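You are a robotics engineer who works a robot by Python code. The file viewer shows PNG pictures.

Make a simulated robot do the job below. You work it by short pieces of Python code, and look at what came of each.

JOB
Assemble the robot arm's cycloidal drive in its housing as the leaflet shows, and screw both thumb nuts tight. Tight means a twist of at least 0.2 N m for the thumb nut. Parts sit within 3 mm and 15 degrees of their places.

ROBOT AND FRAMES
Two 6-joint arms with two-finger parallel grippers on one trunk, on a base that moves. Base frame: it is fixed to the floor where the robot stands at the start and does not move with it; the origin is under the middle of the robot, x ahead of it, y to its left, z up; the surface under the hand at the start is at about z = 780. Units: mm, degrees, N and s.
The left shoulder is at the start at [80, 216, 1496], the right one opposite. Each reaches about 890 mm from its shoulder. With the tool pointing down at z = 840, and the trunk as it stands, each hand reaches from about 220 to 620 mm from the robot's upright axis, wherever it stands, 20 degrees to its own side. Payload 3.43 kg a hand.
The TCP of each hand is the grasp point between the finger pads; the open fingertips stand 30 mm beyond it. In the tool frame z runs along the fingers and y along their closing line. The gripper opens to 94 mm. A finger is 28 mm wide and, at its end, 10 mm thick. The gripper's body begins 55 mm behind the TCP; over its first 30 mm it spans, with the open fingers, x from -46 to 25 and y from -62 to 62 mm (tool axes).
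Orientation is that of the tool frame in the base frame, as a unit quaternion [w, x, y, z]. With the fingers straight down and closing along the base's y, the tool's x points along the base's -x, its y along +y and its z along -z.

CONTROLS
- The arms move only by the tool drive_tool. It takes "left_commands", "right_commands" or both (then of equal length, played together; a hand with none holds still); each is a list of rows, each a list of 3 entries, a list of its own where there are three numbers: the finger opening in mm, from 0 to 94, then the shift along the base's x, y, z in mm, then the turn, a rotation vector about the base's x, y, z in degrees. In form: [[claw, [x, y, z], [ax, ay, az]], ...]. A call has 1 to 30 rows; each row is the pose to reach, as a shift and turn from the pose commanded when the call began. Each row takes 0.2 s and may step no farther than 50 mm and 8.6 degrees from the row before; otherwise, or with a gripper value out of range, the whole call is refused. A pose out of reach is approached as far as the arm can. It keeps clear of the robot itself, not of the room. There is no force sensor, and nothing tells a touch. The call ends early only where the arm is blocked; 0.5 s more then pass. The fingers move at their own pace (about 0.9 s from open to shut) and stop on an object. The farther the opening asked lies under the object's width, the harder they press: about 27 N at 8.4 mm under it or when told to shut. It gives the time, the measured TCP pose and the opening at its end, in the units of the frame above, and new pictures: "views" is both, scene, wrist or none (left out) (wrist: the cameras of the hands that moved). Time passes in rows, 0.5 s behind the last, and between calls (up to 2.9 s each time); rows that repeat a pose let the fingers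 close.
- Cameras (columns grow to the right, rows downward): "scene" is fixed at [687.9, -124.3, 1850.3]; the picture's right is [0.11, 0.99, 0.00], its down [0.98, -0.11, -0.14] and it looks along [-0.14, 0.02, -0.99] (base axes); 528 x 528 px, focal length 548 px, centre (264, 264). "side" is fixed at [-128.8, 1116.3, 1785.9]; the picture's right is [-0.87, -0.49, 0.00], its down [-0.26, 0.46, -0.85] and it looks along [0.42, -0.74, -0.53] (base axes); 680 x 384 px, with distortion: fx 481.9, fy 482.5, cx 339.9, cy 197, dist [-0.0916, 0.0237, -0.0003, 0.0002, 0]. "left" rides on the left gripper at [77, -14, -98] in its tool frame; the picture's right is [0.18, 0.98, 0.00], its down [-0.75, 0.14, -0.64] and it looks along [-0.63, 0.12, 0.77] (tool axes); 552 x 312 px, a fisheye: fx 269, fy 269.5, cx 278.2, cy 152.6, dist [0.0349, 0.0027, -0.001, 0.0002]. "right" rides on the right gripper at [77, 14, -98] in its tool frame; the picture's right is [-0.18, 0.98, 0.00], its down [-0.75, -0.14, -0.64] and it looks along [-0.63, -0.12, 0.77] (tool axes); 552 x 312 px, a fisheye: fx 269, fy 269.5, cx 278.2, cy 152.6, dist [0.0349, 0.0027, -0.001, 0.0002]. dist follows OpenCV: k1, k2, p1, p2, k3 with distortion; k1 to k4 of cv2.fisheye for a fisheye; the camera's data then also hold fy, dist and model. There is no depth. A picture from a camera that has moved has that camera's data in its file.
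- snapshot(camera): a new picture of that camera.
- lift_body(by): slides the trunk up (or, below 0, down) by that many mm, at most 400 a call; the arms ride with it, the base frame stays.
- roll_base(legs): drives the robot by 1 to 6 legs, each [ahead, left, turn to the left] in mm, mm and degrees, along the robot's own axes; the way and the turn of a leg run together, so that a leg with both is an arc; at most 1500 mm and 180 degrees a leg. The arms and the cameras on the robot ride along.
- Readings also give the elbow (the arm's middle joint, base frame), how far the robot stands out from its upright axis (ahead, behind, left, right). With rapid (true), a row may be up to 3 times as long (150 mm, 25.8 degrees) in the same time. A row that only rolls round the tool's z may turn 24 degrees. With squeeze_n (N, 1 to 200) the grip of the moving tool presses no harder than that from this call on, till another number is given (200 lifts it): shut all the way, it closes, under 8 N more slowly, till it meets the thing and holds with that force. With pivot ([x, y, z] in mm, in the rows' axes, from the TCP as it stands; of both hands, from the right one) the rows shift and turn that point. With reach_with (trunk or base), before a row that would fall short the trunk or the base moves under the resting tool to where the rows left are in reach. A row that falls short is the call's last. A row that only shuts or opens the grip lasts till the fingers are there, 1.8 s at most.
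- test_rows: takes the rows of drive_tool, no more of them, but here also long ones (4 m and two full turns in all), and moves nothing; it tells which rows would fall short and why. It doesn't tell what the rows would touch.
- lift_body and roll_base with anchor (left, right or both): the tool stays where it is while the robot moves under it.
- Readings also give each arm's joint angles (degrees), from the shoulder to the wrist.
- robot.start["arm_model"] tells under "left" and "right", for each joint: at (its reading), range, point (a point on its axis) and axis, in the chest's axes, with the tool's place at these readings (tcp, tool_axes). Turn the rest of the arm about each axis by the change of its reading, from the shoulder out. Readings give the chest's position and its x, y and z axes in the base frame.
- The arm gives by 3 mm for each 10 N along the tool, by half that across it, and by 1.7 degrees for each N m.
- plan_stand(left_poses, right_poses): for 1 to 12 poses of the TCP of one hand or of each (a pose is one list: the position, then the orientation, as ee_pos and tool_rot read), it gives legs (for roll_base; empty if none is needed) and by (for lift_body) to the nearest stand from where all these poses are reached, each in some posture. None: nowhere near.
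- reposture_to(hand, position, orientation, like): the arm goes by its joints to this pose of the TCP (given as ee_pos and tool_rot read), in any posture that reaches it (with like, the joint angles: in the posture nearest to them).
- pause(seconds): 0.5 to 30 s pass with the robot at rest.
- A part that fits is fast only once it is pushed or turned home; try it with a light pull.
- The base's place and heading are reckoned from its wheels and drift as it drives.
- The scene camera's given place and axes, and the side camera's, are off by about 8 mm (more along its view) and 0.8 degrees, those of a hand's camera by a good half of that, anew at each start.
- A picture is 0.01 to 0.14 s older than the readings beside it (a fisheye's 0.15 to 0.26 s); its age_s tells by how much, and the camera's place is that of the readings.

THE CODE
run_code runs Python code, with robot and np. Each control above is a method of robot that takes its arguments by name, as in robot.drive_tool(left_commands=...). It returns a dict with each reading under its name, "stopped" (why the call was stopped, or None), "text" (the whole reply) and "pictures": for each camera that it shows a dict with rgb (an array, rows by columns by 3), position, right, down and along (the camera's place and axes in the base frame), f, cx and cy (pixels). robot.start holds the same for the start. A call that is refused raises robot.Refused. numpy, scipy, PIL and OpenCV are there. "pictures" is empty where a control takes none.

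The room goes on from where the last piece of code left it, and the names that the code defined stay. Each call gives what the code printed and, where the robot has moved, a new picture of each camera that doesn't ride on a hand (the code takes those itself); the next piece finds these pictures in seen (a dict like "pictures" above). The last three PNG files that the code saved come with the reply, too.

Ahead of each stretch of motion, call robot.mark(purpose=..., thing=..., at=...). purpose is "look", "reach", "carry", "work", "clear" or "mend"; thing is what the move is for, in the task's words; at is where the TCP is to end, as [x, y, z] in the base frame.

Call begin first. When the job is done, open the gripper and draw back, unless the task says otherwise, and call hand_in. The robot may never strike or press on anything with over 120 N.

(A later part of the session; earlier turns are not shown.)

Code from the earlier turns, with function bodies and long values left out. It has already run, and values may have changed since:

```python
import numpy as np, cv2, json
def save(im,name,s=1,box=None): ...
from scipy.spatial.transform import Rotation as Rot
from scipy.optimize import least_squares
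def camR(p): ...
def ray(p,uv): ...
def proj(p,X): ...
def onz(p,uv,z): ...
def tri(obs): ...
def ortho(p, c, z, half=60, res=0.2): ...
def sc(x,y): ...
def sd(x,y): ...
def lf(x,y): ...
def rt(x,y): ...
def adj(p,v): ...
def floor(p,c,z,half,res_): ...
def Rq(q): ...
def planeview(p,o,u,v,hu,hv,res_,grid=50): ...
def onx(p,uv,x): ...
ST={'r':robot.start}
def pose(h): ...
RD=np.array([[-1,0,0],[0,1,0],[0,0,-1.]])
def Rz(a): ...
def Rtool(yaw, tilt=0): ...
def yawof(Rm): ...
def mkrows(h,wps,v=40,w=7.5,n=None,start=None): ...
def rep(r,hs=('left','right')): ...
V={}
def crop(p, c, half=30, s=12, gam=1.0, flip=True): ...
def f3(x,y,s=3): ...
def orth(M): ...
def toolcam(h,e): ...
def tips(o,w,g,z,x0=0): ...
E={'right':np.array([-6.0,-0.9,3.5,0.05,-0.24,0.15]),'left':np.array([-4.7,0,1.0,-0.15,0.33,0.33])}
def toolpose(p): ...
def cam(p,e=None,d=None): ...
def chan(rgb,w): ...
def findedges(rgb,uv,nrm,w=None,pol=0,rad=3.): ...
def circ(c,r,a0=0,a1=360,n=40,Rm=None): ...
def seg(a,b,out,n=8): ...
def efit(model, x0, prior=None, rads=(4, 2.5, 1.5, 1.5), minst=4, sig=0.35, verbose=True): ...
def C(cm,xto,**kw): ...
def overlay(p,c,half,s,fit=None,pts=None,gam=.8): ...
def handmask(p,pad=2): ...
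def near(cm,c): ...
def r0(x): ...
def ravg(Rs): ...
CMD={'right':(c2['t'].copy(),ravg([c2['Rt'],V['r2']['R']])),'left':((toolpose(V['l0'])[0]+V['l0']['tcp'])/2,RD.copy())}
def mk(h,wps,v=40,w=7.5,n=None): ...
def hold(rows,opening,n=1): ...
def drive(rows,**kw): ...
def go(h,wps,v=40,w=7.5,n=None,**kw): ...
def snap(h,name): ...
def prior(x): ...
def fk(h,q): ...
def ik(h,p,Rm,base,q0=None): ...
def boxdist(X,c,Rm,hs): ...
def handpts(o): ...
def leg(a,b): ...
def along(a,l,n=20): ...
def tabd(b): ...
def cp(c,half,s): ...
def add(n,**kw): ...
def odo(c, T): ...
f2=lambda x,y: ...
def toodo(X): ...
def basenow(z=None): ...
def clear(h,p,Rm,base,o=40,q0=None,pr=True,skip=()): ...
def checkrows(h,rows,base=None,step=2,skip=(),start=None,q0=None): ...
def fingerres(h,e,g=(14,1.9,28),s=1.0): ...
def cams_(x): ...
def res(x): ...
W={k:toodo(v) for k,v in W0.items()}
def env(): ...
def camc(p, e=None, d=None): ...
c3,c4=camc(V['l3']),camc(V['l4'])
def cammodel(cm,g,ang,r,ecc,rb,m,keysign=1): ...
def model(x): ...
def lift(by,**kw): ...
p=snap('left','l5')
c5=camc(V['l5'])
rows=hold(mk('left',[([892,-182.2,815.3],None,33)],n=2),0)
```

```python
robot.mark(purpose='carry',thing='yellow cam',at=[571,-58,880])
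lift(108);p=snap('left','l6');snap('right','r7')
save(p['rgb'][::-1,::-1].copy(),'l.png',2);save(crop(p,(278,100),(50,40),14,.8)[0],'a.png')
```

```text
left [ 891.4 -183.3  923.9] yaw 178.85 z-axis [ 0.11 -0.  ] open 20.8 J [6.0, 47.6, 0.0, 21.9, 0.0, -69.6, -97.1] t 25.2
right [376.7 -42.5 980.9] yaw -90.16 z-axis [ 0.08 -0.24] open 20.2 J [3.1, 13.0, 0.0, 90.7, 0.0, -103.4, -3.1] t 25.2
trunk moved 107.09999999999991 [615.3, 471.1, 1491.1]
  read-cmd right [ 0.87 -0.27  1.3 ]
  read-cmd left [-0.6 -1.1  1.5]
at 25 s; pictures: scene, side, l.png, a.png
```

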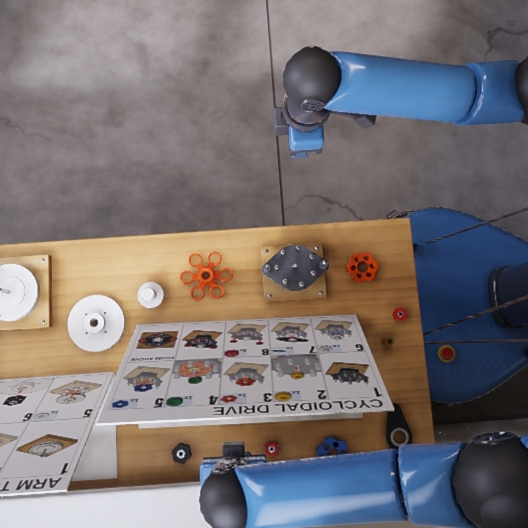

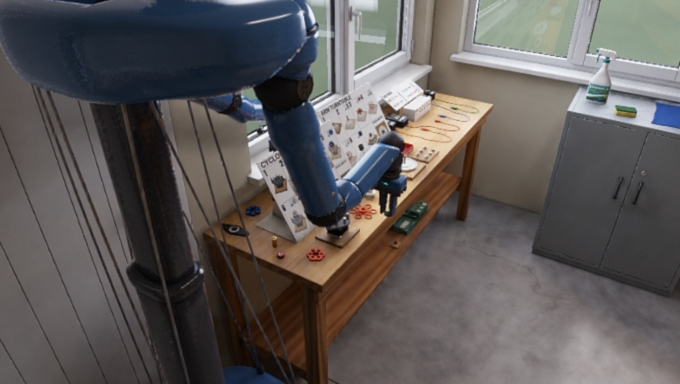

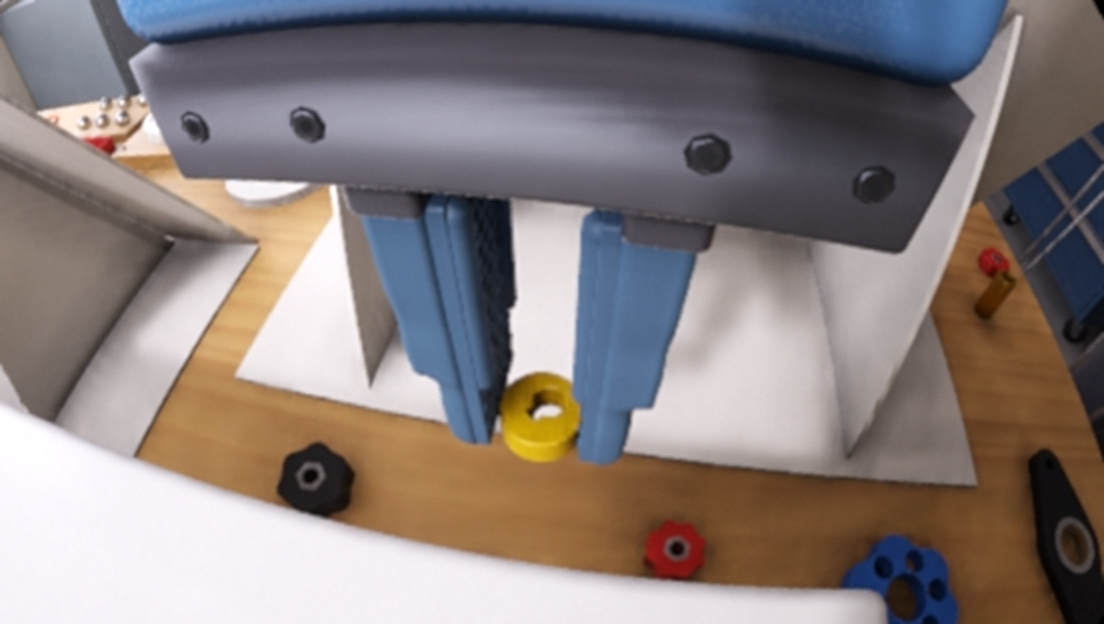

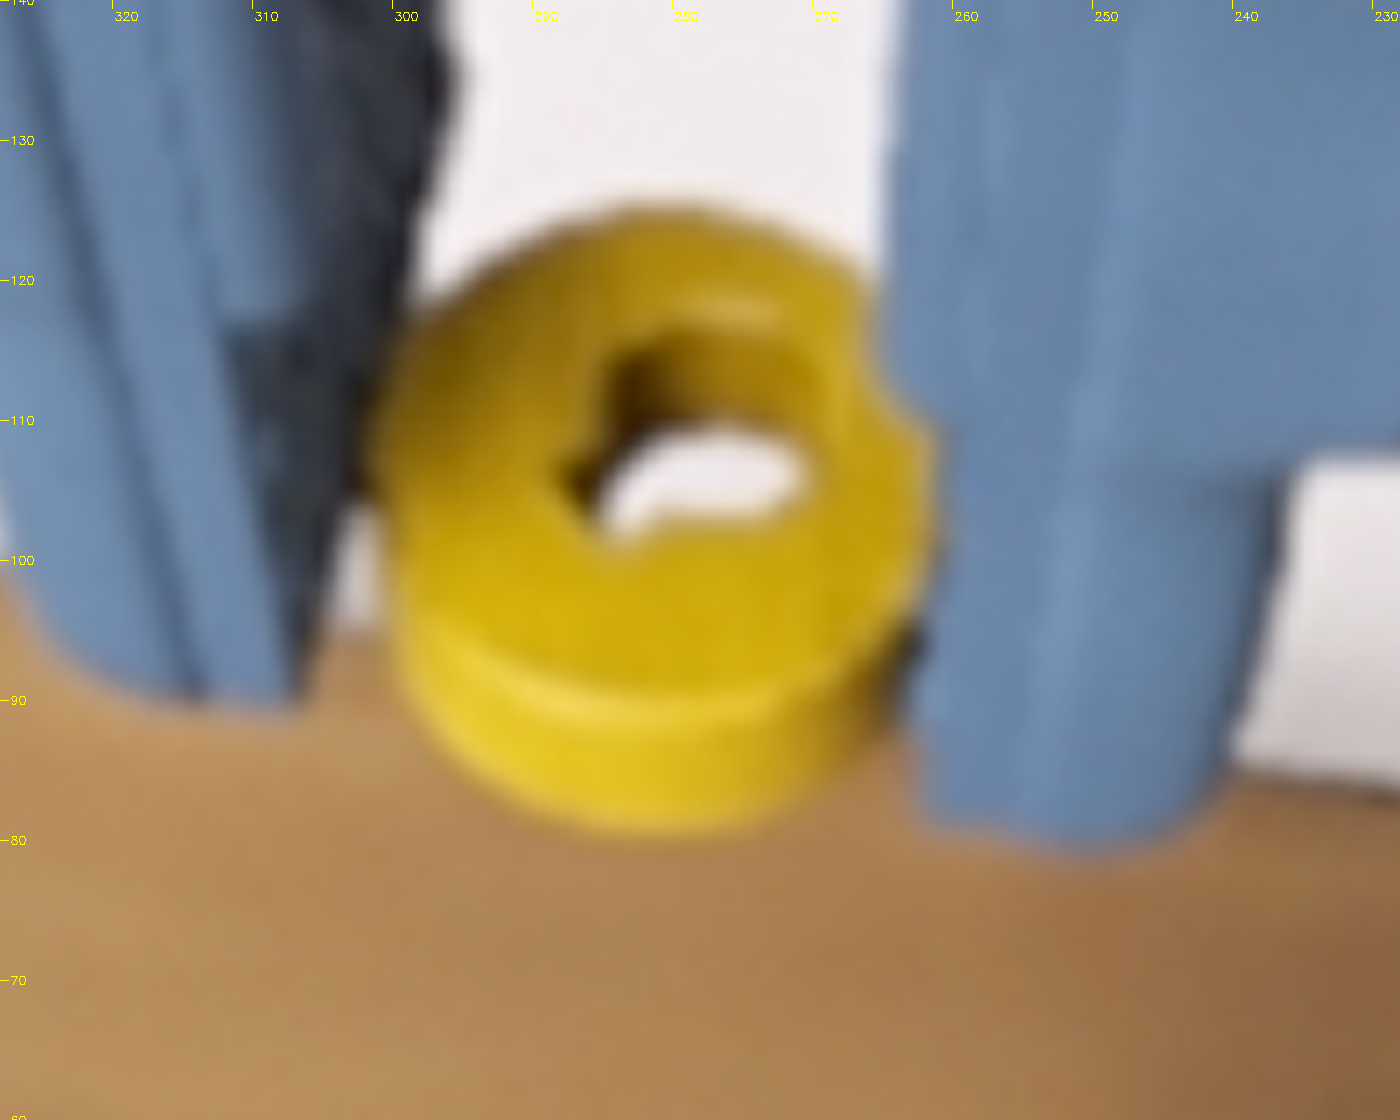

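```python
CMD['left']=(CMD['left'][0]+[0,-.5,1.0],CMD['left'][1]);CMD['right']=(CMD['right'][0]+[0,0,1.0],CMD['right'][1])
Sh=W['shaft'].copy()
bore=np.array([2.5,-2.0,0]);Rm=Rtool(130.3);tgt=Sh*[1,1,0]-Rm@bore+[0,0,950]
rows=mk('left',[([888,-181,1060],Rtool(178),0),([850,-172,1112],Rtool(172),0),([770,-145,1112],Rtool(162),0),([650,-95,1045],Rtool(143),0),(tgt,Rm,0)],v=44)
checkrows('left',rows,skip=['housing']);tr=robot.test_rows(left_commands=rows)['text'];print(tr)
if 'every row' in tr:
    drive({'left':rows});p=snap('left','l7');snap('right','r8')
    save(p['rgb'][::-1,::-1].copy(),'l.png',3);save(crop(V['r8'],(470,85),(75,80),7,.7)[0],'r.png')
```

```text
left 14 rows; min [((31.0, 'fing', 'leaf'), 5, np.float64(0.0)), ((32.0, 'body', 'leaf'), 1, np.float64(0.0))] max err 1.1 end q [ -30.   28.    0.   63.    0.  -91. -109.]
every row is in reach
left [567.6 -58.  950. ] yaw 130.46 z-axis [0.05 0.1 ] open 20.8 J [-30.3, 28.0, 0.0, 62.7, 0.0, -90.8, -109.2] t 28.4
  read-cmd [-0.61 -0.82  0.  ] [ 0.1  -0.05  0.16]
at 28 s; pictures: scene, side, l.png, r.png
```

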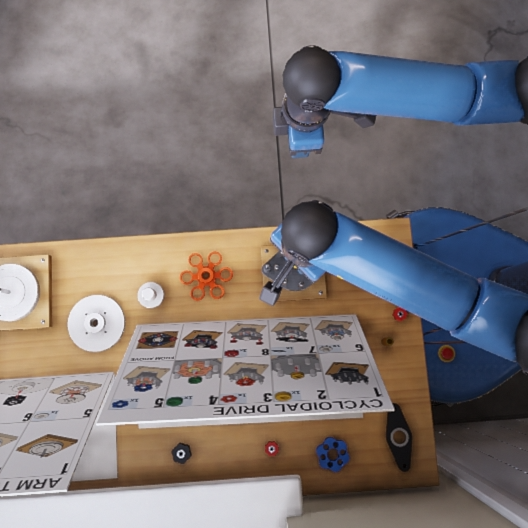

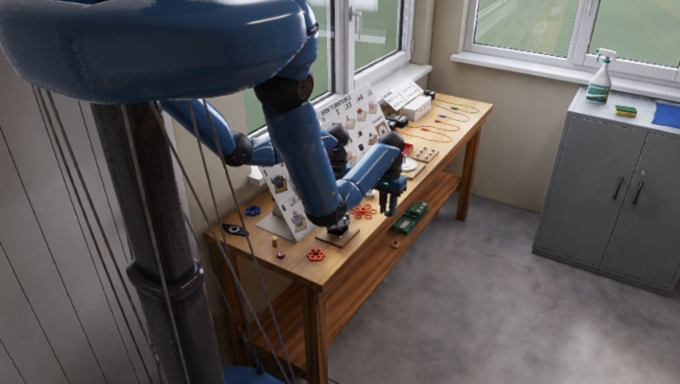

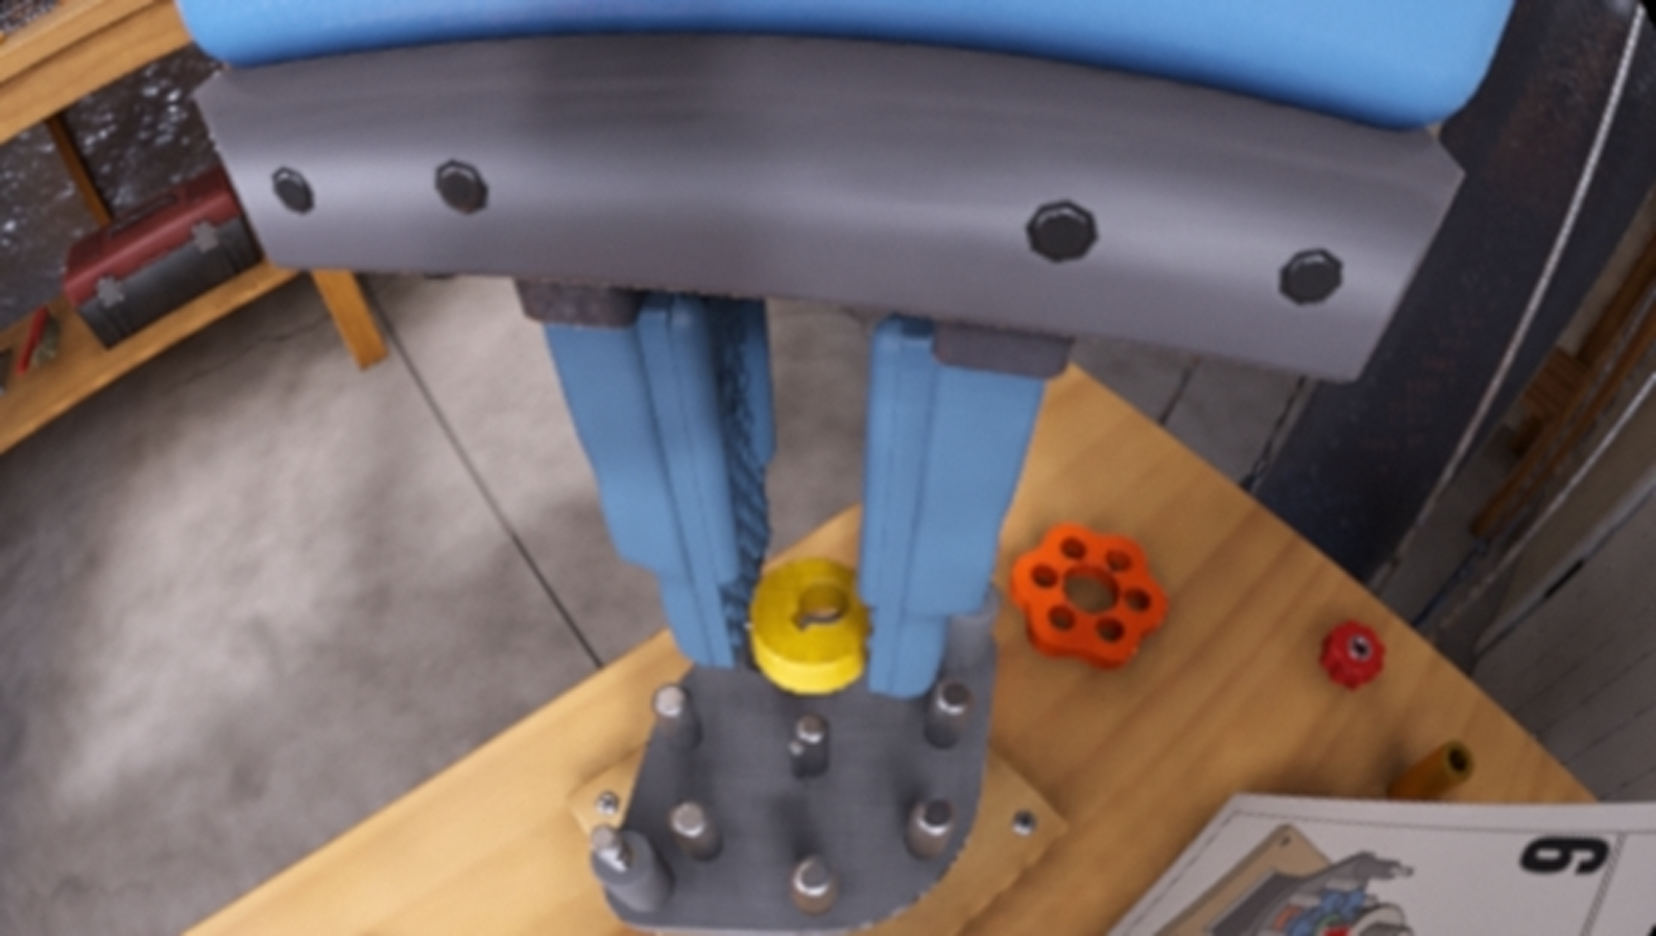

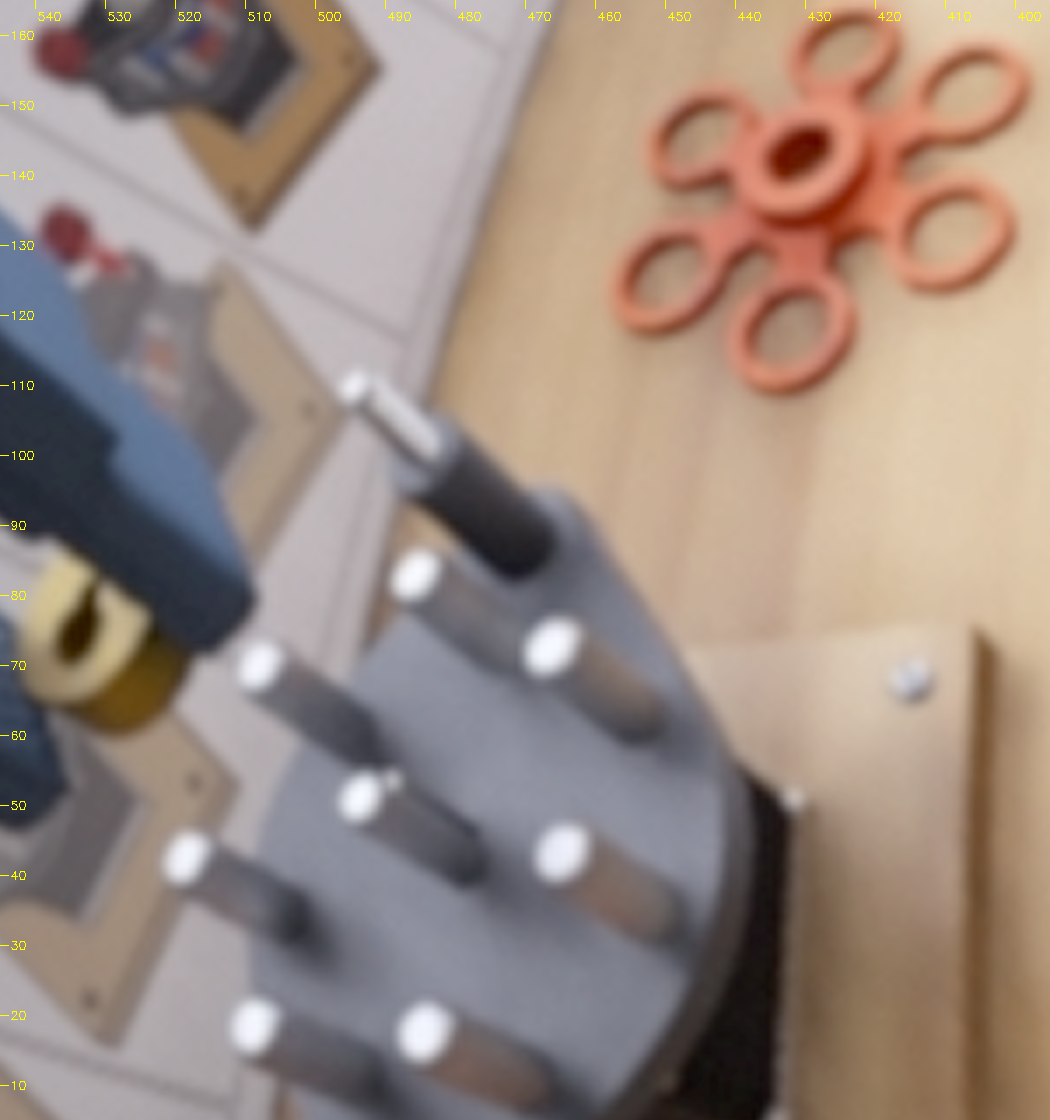

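```python
save(crop(V['l7'],(285,65),(78,65),11,.65)[0],'l.png')
save(np.hstack([crop(V['l7'],(281,64),(18,18),22,.6)[0],crop(V['l7'],(280,104),(26,18),22,.9)[0]]),'a.png')
save(crop(V['l7'],(188,113),(35,35),16,.8)[0],'r.png')
```

```text
at 28 s; pictures: l.png, a.png, r.png
```

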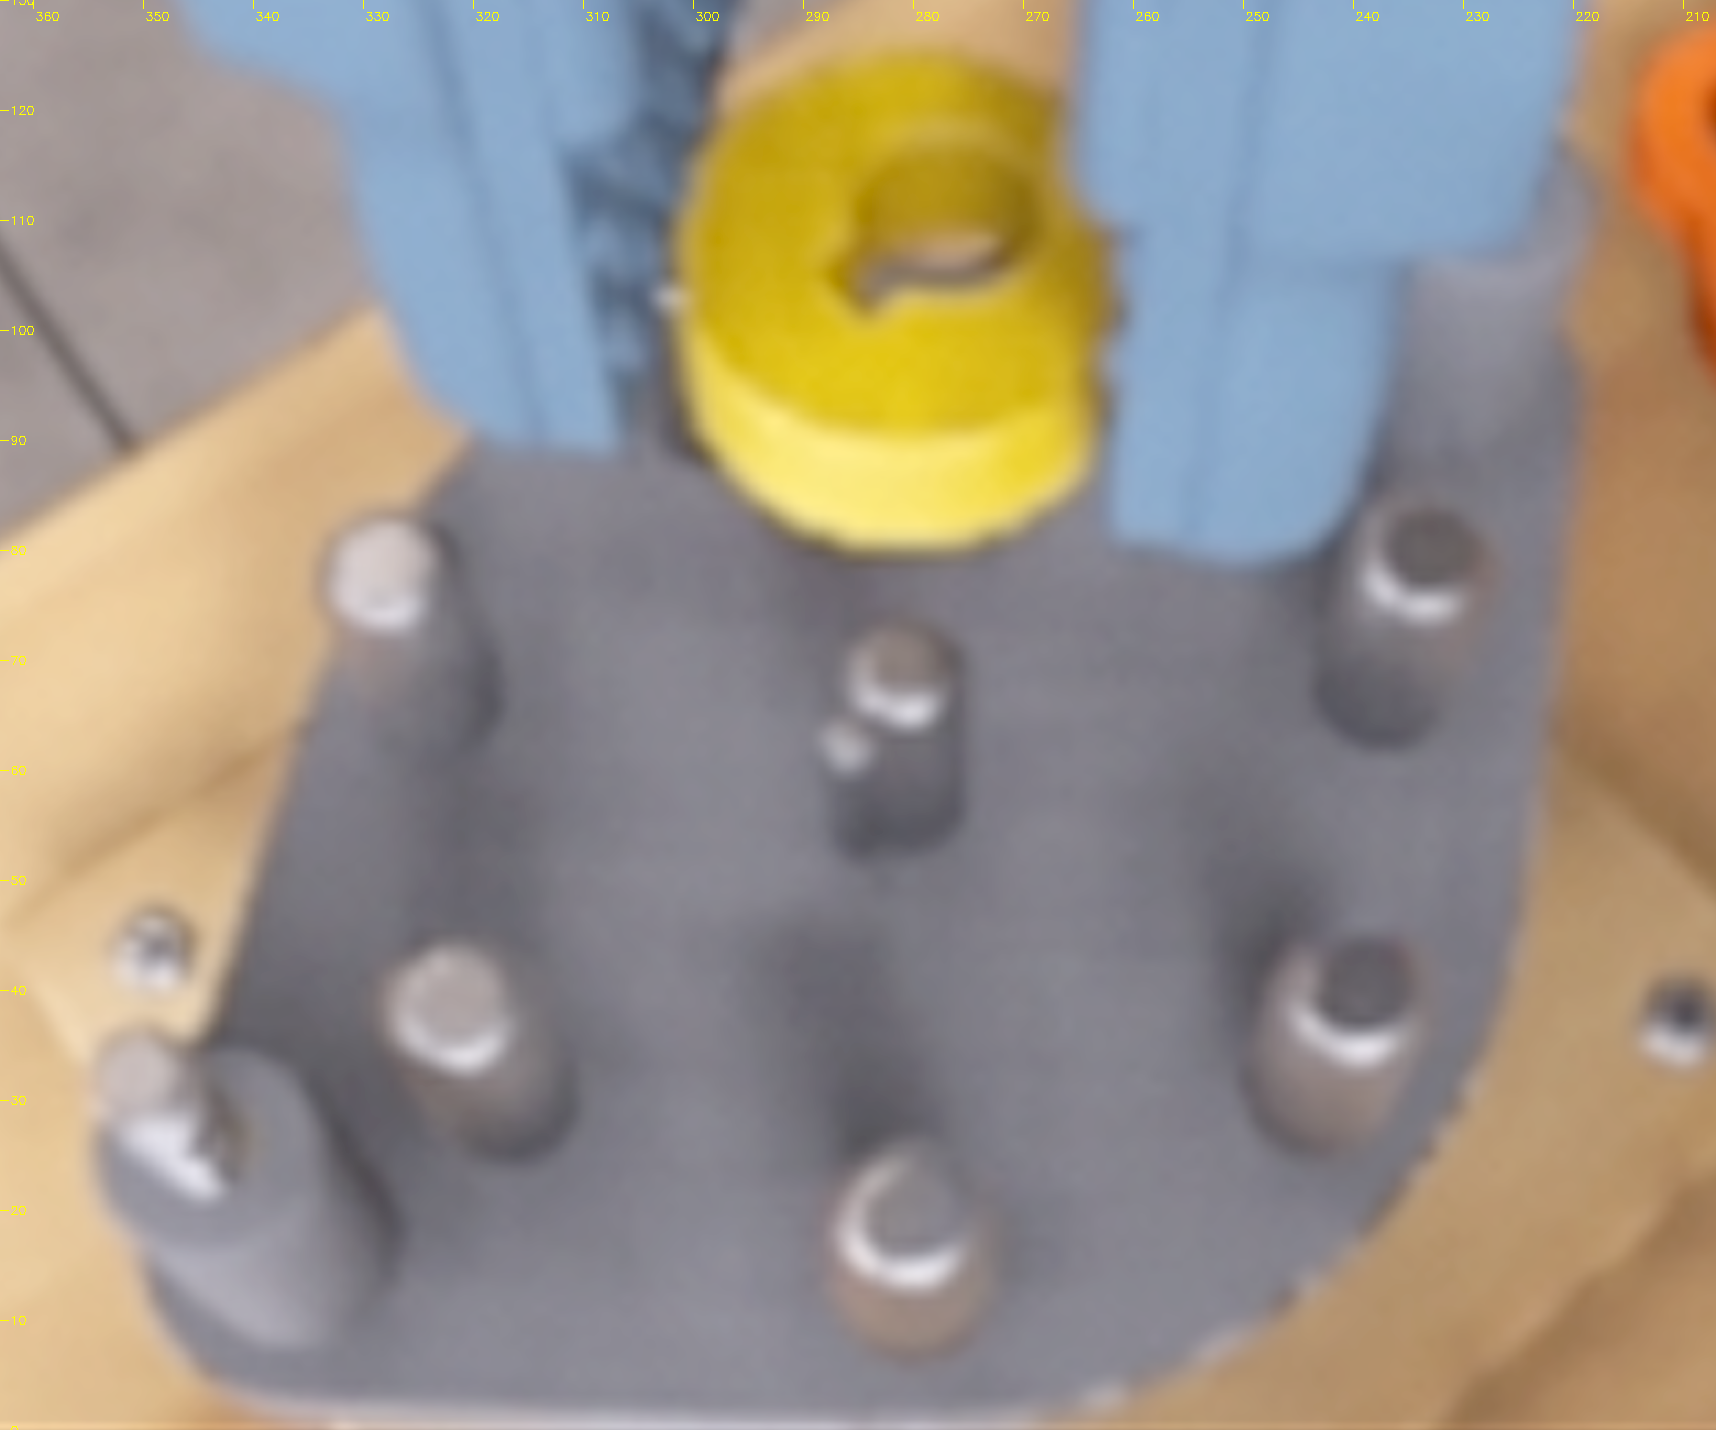

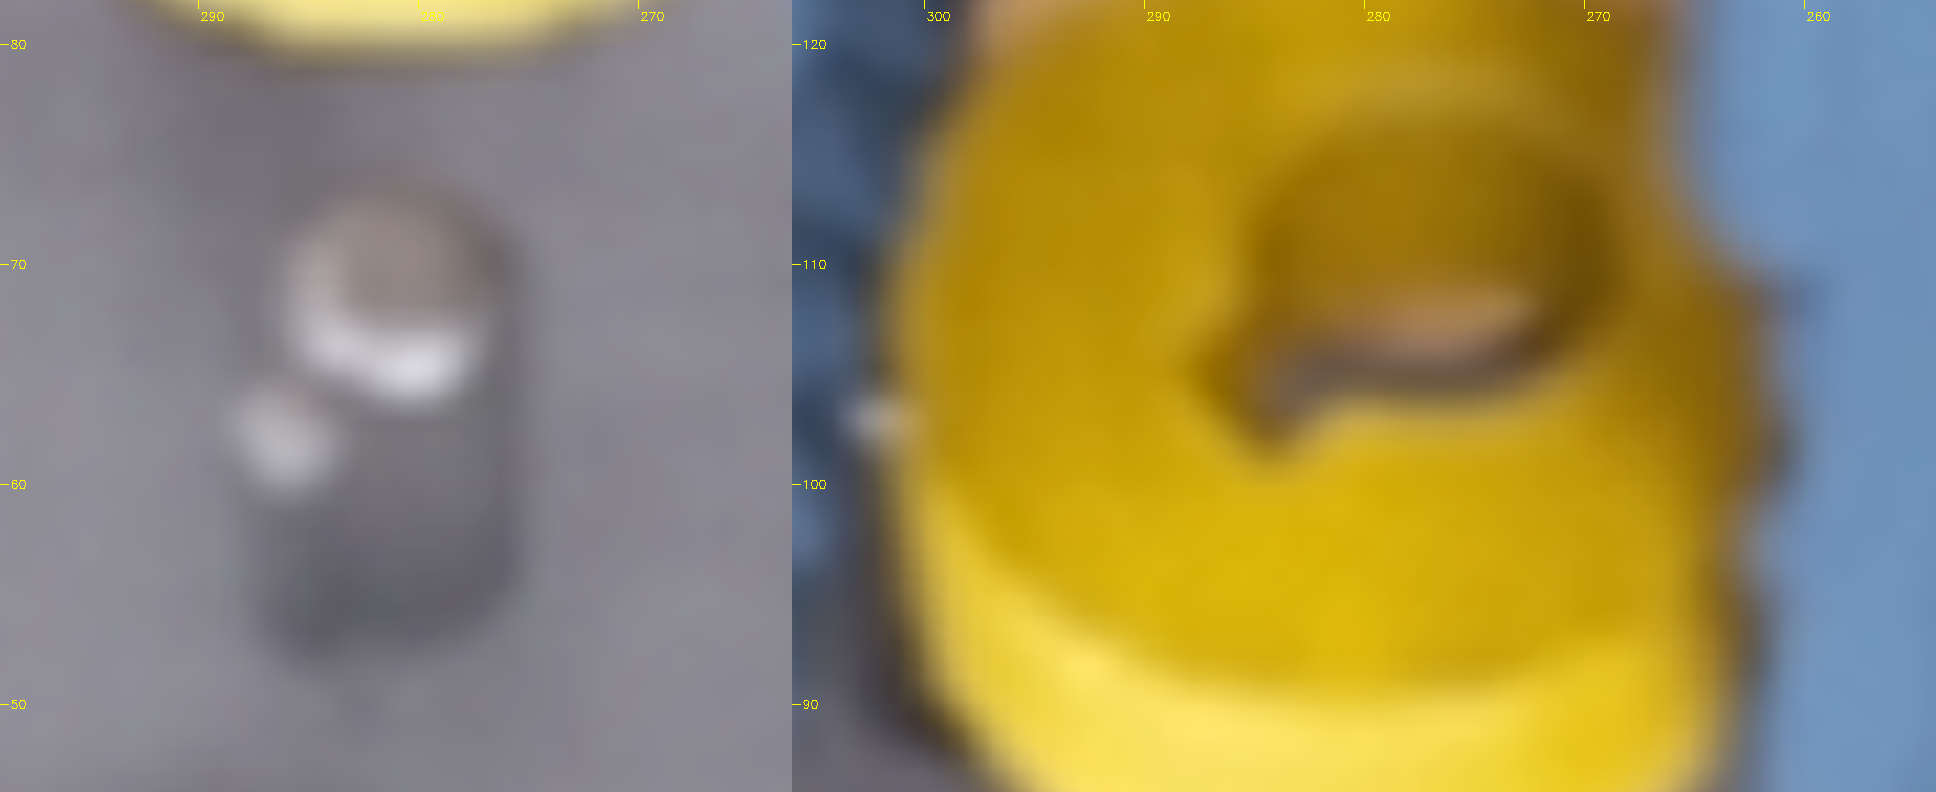

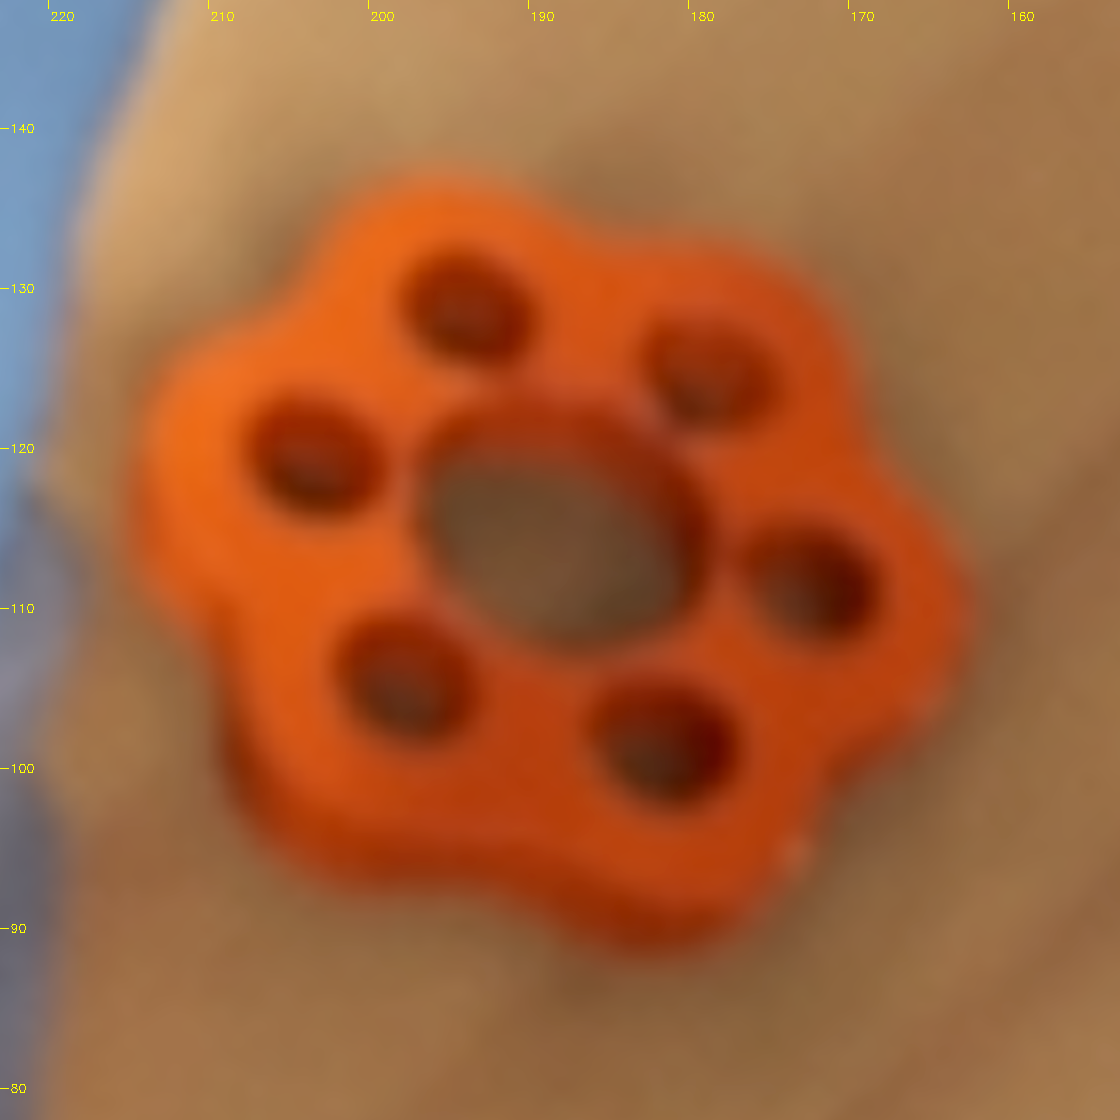

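```python
def visible(X,cm,cyls,eps=.25):
    o=cm['position'];d=o-X;ok=np.ones(len(X),bool)
    for cx,cy,r,z0,z1 in cyls:
        t0=np.maximum((z0+.1-X[:,2])/d[:,2],0);t1=(z1-.1-X[:,2])/d[:,2]
        ts=np.clip(((cx-X[:,0])*d[:,0]+(cy-X[:,1])*d[:,1])/(d[:,0]**2+d[:,1]**2),t0,np.maximum(t1,t0))
        dist=np.hypot(X[:,0]+ts*d[:,0]-cx,X[:,1]+ts*d[:,1]-cy);ok&=~((dist<r-eps)&(t1>t0))
    return ok
def othermask(cm,t,Rm,opening,pad=2):
    m=np.zeros((312,552),np.uint8);o=opening/2
    def box(x0,x1,y0,y1,z0,z1):
        g=np.array([[x,y,z] for x in np.linspace(x0,x1,3) for y in np.linspace(y0,y1,3) for z in np.linspace(z0,z1,4)])@Rm.T+t
        cv2.fillConvexPoly(m,cv2.convexHull(np.round(proj(cm,g)).astype(np.int32)),1)
    for s in(1,-1):
        box(-14,14,s*(o+1.5),s*(o+9.5),0,28);box(-14,14,s*(o+0.5),s*(o+14.5),-60,6)
    return cv2.dilate(m,np.ones((2*pad+1,2*pad+1),np.uint8))>0
def uvec(a): return np.array([np.cos(np.radians(a)),np.sin(np.radians(a)),0])
HN=['cx','cy','zf','ang','R','rp','hp','rt','hs','rs','rst','Ds','rpost','hpost','rstud','hstud','Rpl','rear']
H0=dict(cx=571.35,cy=-57.8,zf=850.,ang=-90.3,R=33.7,rp=4.,hp=20.5,rt=2.8,hs=22.5,rs=4.,rst=2.6,Ds=50.9,rpost=7.,hpost=24.5,rstud=3.,hstud=42.,Rpl=42.,rear=9.)
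def hcyls(h):
    c=np.array([h['cx'],h['cy'],0]);L_=[]
    for j in range(7): q=c+h['R']*uvec(h['ang']+360/7*j);L_.append((q[0],q[1],h['rp'],h['zf'],h['zf']+h['hp']-1.2))
    L_.append((c[0],c[1],h['rs'],h['zf'],h['zf']+h['hs']-1.4))
    for s in(0,180): q=c+h['Ds']*uvec(h['ang']+s);L_+=[(q[0],q[1],h['rpost'],h['zf'],h['zf']+h['hpost']),(q[0],q[1],h['rstud'],h['zf']+h['hpost'],h['zf']+h['hstud']-1)]
    return L_
def cylcurves(cm,c,r,z0,z1,bottom=True,sides=True,n=5):
    d=cm['position']-c;a=np.degrees(np.arctan2(d[1],d[0]));da=np.degrees(np.arccos(r/np.hypot(*d[:2])));out=[]
    if bottom: out.append(circ([c[0],c[1],z0],r,a-70,a+70,n=int(5+r)))
    if sides:
        for s in(1,-1):
            u=uvec(a+s*da);q=np.array([c[0],c[1],0])+r*u;out.append(seg(q+[0,0,z0+1],q+[0,0,z1],u,n))
    return out
def merge(L_): return tuple(np.concatenate([l[i] for l in L_]) for i in range(3))
def housing(cm,h,mask,extra=(),shaft=True,tops=True,minst=2.5):
    c=np.array([h['cx'],h['cy'],0]);zf=h['zf'];L_=[];T_=[]
    for j in range(7):
        q=c+h['R']*uvec(h['ang']+360/7*j);L_+=cylcurves(cm,q,h['rp'],zf,zf+h['hp']-2);T_.append(circ(q+[0,0,zf+h['hp']],h['rt'],n=12))
    if shaft: T_.append(circ(c+[0,0,zf+h['hs']],h['rst'],n=12))
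    cs_=[]
    for s in(0,180):
        q=c+h['Ds']*uvec(h['ang']+s);L_+=cylcurves(cm,q,h['rpost'],zf,zf+h['hpost']);L_.append(circ(q+[0,0,zf+h['hpost']],h['rpost'],n=18))
        L_+=cylcurves(cm,q,h['rstud'],zf+h['hpost']+3,zf+h['hstud']-2,bottom=False,n=4)
    # plate outline
    be=np.degrees(np.arccos((h['Rpl']-h['rear'])/h['Ds']));cf=c+[0,0,zf];P_=[]
    for s in(0,180):
        a=h['ang']+s;q=cf+h['Ds']*uvec(a);P_+=[circ(q,h['rear'],a-be,a+be,n=8),circ(cf,h['Rpl'],a+be,a+180-be,n=18)]
        for g in(1,-1): u=uvec(a+g*be);P_.append(seg(cf+h['Rpl']*u,q+h['rear']*u,u,12))
    out=[];cy=hcyls(h)+list(extra)
    xt=merge(L_);out.append(C(cm,xt,mask=mask,ok=visible(xt[0],cm,cy),minst=minst))
    xt=merge(P_);far=np.sum(xt[2]*(cm['position']-xt[0]),1)<0;out.append(C(cm,xt,mask=mask,ok=visible(xt[0],cm,cy,-.7)&far,minst=minst))
    if tops: xt=merge(T_);out.append(C(cm,xt,mask=mask,ok=visible(xt[0],cm,cy),minst=6,wt=.5))
    return out
# initial poses from the pin tips
b7=cp((285,65),(78,65),11);b8=cp((470,85),(75,80),7)
tipobs={'l7':{0:b7(455,992),1:b7(915,1210),2:b7(1365,985),3:b7(1428,545),6:b7(388,563),'s':b7(905,662)},
        'r8':{0:b8(417,575),1:b8(260,666),2:b8(188,858),3:b8(255,1026),4:b8(425,1031),5:b8(562,853),6:b8(552,647),'s':b8(361,799)}}
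def tip(h,j): 
    c=np.array([h['cx'],h['cy'],h['zf']]);return c+[0,0,h['hs']] if j=='s' else c+h['R']*uvec(h['ang']+360/7*j)+[0,0,h['hp']]
D0={}
for k,ob in tipobs.items():
    o=least_squares(lambda d:np.r_[np.ravel([(proj(camc(V[k],d=d),tip(H0,j))-u)/.4 for j,u in ob.items()]),d/[3,3,3,.2,.2,.2]],np.zeros(6));D0[k]=o.x;print(k,o.x,o.cost)
tc=toolcam('left',E['left']);print('cam top in tool',onz(tc,(281,107.3),22),onz(tc,(277,110.2),22))
```

```text
l7 [ 0.72  2.54 -4.29 -0.02  0.07 -0.2 ] 5.540925696485266
r8 [ 1.98 -1.24 -2.18  0.02 -0.   -0.09] 1.3593950070576017
cam top in tool [ 4.71  0.19 22.  ] [ 2.67 -1.5  22.  ]
at 28 s; pictures: none, as the robot has not moved
```

```python
class PV:
    def __init__(s): s.n={};s.x=[];s.m=[];s.s=[]
    def add(s,name,val,sig=None,mean=None):
        v=np.atleast_1d(np.array(val,float));i=len(s.x);s.n[name]=slice(i,i+len(v)) if np.ndim(val) else i
        s.x+=list(v);s.m+=list(v if mean is None else np.broadcast_to(mean,v.shape));s.s+=list(np.broadcast_to(1e4 if sig is None else sig,v.shape))
    def get(s,x): return {k:x[i] for k,i in s.n.items()}
    def prior(s,x): return (x-np.array(s.m))/np.array(s.s)
FL=np.diag([1.,-1,-1])
def partframe(t,Rm,pp):
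    # pp = x,y,z (tool frame), spin, tilt x, tilt y ; part z is up when the tool points down
    Rp=Rm@Rot.from_rotvec(np.radians([pp[4],pp[5],0])).as_matrix()@RD.T@Rz(pp[3]);return t+Rm@pp[:3],Rp
def campart(cm,o,Rp,g,mask,keysign,bias=0,w=None):
    # o = bore centre on the top face; part x = keyway direction
    ex,ey,ez=Rp.T;c=o-keysign*g['ecc']*ex;d=Rp.T@(cm['position']-c);a=np.degrees(np.arctan2(d[1],d[0]));out=[]
    out.append(C(cm,circ(c,g['r'],n=44,Rm=Rp),mask=mask))
    out.append(C(cm,circ(c-ez*g['h'],g['r'],a-65,a+65,n=18,Rm=Rp),mask=mask))
    out.append(C(cm,circ(o,g['rb'],35,325,n=22,Rm=Rp),mask=mask))
    kw=[seg(o+ex*4.4+s*ey*g['kw'],o+ex*(g['kl']-.4)+s*ey*g['kw'],s*ey,3) for s in(1,-1)]+[seg(o+ex*g['kl']-ey*1.1,o+ex*g['kl']+ey*1.1,ex,3)]
    out.append(C(cm,merge(kw),mask=mask))
    return out
pv=PV()
for k in HN: pv.add(k,H0[k],{'cx':3,'cy':3,'zf':3}.get(k,2))
pv.add('eL',E['left'],[.8,.8,1,.2,.2,.2]);pv.add('eR',E['right'],[.6,.6,.8,.15,.15,.15])
PS=[.8,.8,.8,.08,.08,.08]
for k in('l7','r8'): pv.add(k,D0[k],PS,0)
pv.add('pp',[2.67,-1.5,22,139.6,0,0],[3,3,3,8,1,1])
G0=dict(r=10.6,ecc=2.6,rb=4.3,h=9.6,kw=1.7,kl=6.6)
for k,v in G0.items(): pv.add('g'+k,v,1)
def model(x):
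    P_=pv.get(x);g={k:P_['g'+k] for k in G0};cl=camc(V['l7'],P_['eL'],P_['l7']);cr=camc(V['r8'],P_['eR'],P_['r8'])
    o,Rp=partframe(cl['t'],cl['Rt'],P_['pp']);c=o+g['ecc']*Rp[:,0];ex=[(c[0],c[1],g['r']+.8,o[2]-g['h']-.5,o[2]+.5)]
    out=housing(cl,P_,V['l7']['mask'],ex)+housing(cr,P_,mR,ex,tops=False)
    out+=campart(cl,o,Rp,g,mL,-1)+campart(cr,o,Rp,g,mR,-1)
    c6=dict(cl,rgb=V['l6']['rgb']);out+=campart(c6,o,Rp,g,mL,-1)
    return out
cl=camc(V['l7'],None,D0['l7']);mL=handmask(V['l7'],0);mR=othermask(camc(V['r8'],None,D0['r8']),cl['t'],cl['Rt'],20.8,0)
import time;t0=time.time()
x,sd_,F=efit(model,pv.x,pv.prior,rads=(3,2,1.5));print(time.time()-t0);P_=pv.get(x);S_=pv.get(sd_)
for k in P_: print(k,np.round(P_[k],2),np.round(S_[k],2))
save(overlay(cl,(285,65),(78,65),11,F,gam=.65),'l.png');save(overlay(camc(V['r8']),(490,58),(60,58),12,F,gam=.65),'r.png')
```

```text
Traceback (most recent call last):
  File "code39", line 39, in <module>
    x,sd_,F=efit(model,pv.x,pv.prior,rads=(3,2,1.5));print(time.time()-t0);P_=pv.get(x);S_=pv.get(sd_)
            ~~~~^^^^^^^^^^^^^^^^^^^^^^^^^^^^^^^^^^^^
  File "code11", line 56, in efit
    o=least_squares(res,x,x_scale=1.0,max_nfev=25);x=o.x
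  File "code11", line 53, in res
    r=[(np.sum((proj(c['cam'],c['X'])-q)*n,1)/sig*c.get('wt',1))[ok] for c,(q,n,ok) in zip(model(x),obs)]
                ~~~~~~~~~~~~~~~~~~~~~^~
ValueError: operands could not be broadcast together with shapes (227,2) (229,2)
at 28 s; pictures: none, as the robot has not moved
```

```python
def cylcurves(cm,c,r,z0,z1,bottom=True,sides=True,n=5):
    d=cm['position']-c;a=np.degrees(np.arctan2(d[1],d[0]));da=np.degrees(np.arccos(r/np.hypot(*d[:2])));out=[]
    if bottom: out.append(circ([c[0],c[1],z0],r,a-70,a+70,n=9))
    if sides:
        for s in(1,-1):
            u=uvec(a+s*da);q=np.array([c[0],c[1],0])+r*u;out.append(seg(q+[0,0,z0+1],q+[0,0,z1],u,n))
    return out
t0=time.time()
x,sd_,F=efit(model,pv.x,pv.prior,rads=(3,2,1.5));print(time.time()-t0);P_=pv.get(x);S_=pv.get(sd_)
for k in P_: print(k,np.round(P_[k],2),np.round(S_[k],2))
save(overlay(cl,(285,65),(78,65),11,F,gam=.65),'l.png');save(overlay(camc(V['r8']),(490,58),(60,58),12,F,gam=.65),'r.png')
```

```text
n 651 med|r| 0.23 px >1px 0.08
39.20894908905029
cx 569.79 0.86
cy -57.79 0.81
zf 848.89 1.36
ang -90.18 0.14
R 34.18 0.18
rp 4.87 0.04
hp 23.21 0.37
rt 2.9 0.07
hs 25.5 0.6
rs 4.0 2.0
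rst 2.84 0.17
Ds 51.64 0.27
rpost 6.42 0.06
hpost 27.99 0.28
rstud 3.13 0.08
hstud 42.01 2.0
Rpl 42.92 0.24
rear 10.4 0.12
eL [-5.27 -0.2   2.45 -0.05 -0.08  0.32] [0.74 0.69 0.8  0.11 0.14 0.14]
eR [-7.24 -0.1   3.11  0.46  0.12  0.32] [0.56 0.58 0.72 0.11 0.1  0.12]
l7 [ 0.11  0.77 -0.41  0.    0.04  0.01] [0.75 0.71 0.71 0.08 0.08 0.08]
r8 [ 0.01 -0.77  0.49  0.03  0.02 -0.03] [0.75 0.71 0.72 0.07 0.08 0.08]
pp [  1.57  -1.98  22.29 141.04  -1.69   2.03] [0.7  0.7  0.98 0.87 0.41 0.33]
gr 10.69 0.06
gecc 2.1 0.07
grb 4.14 0.04
gh 9.9 0.13
gkw 1.77 0.07
gkl 6.53 0.11
at 28 s; pictures: l.png, r.png
```

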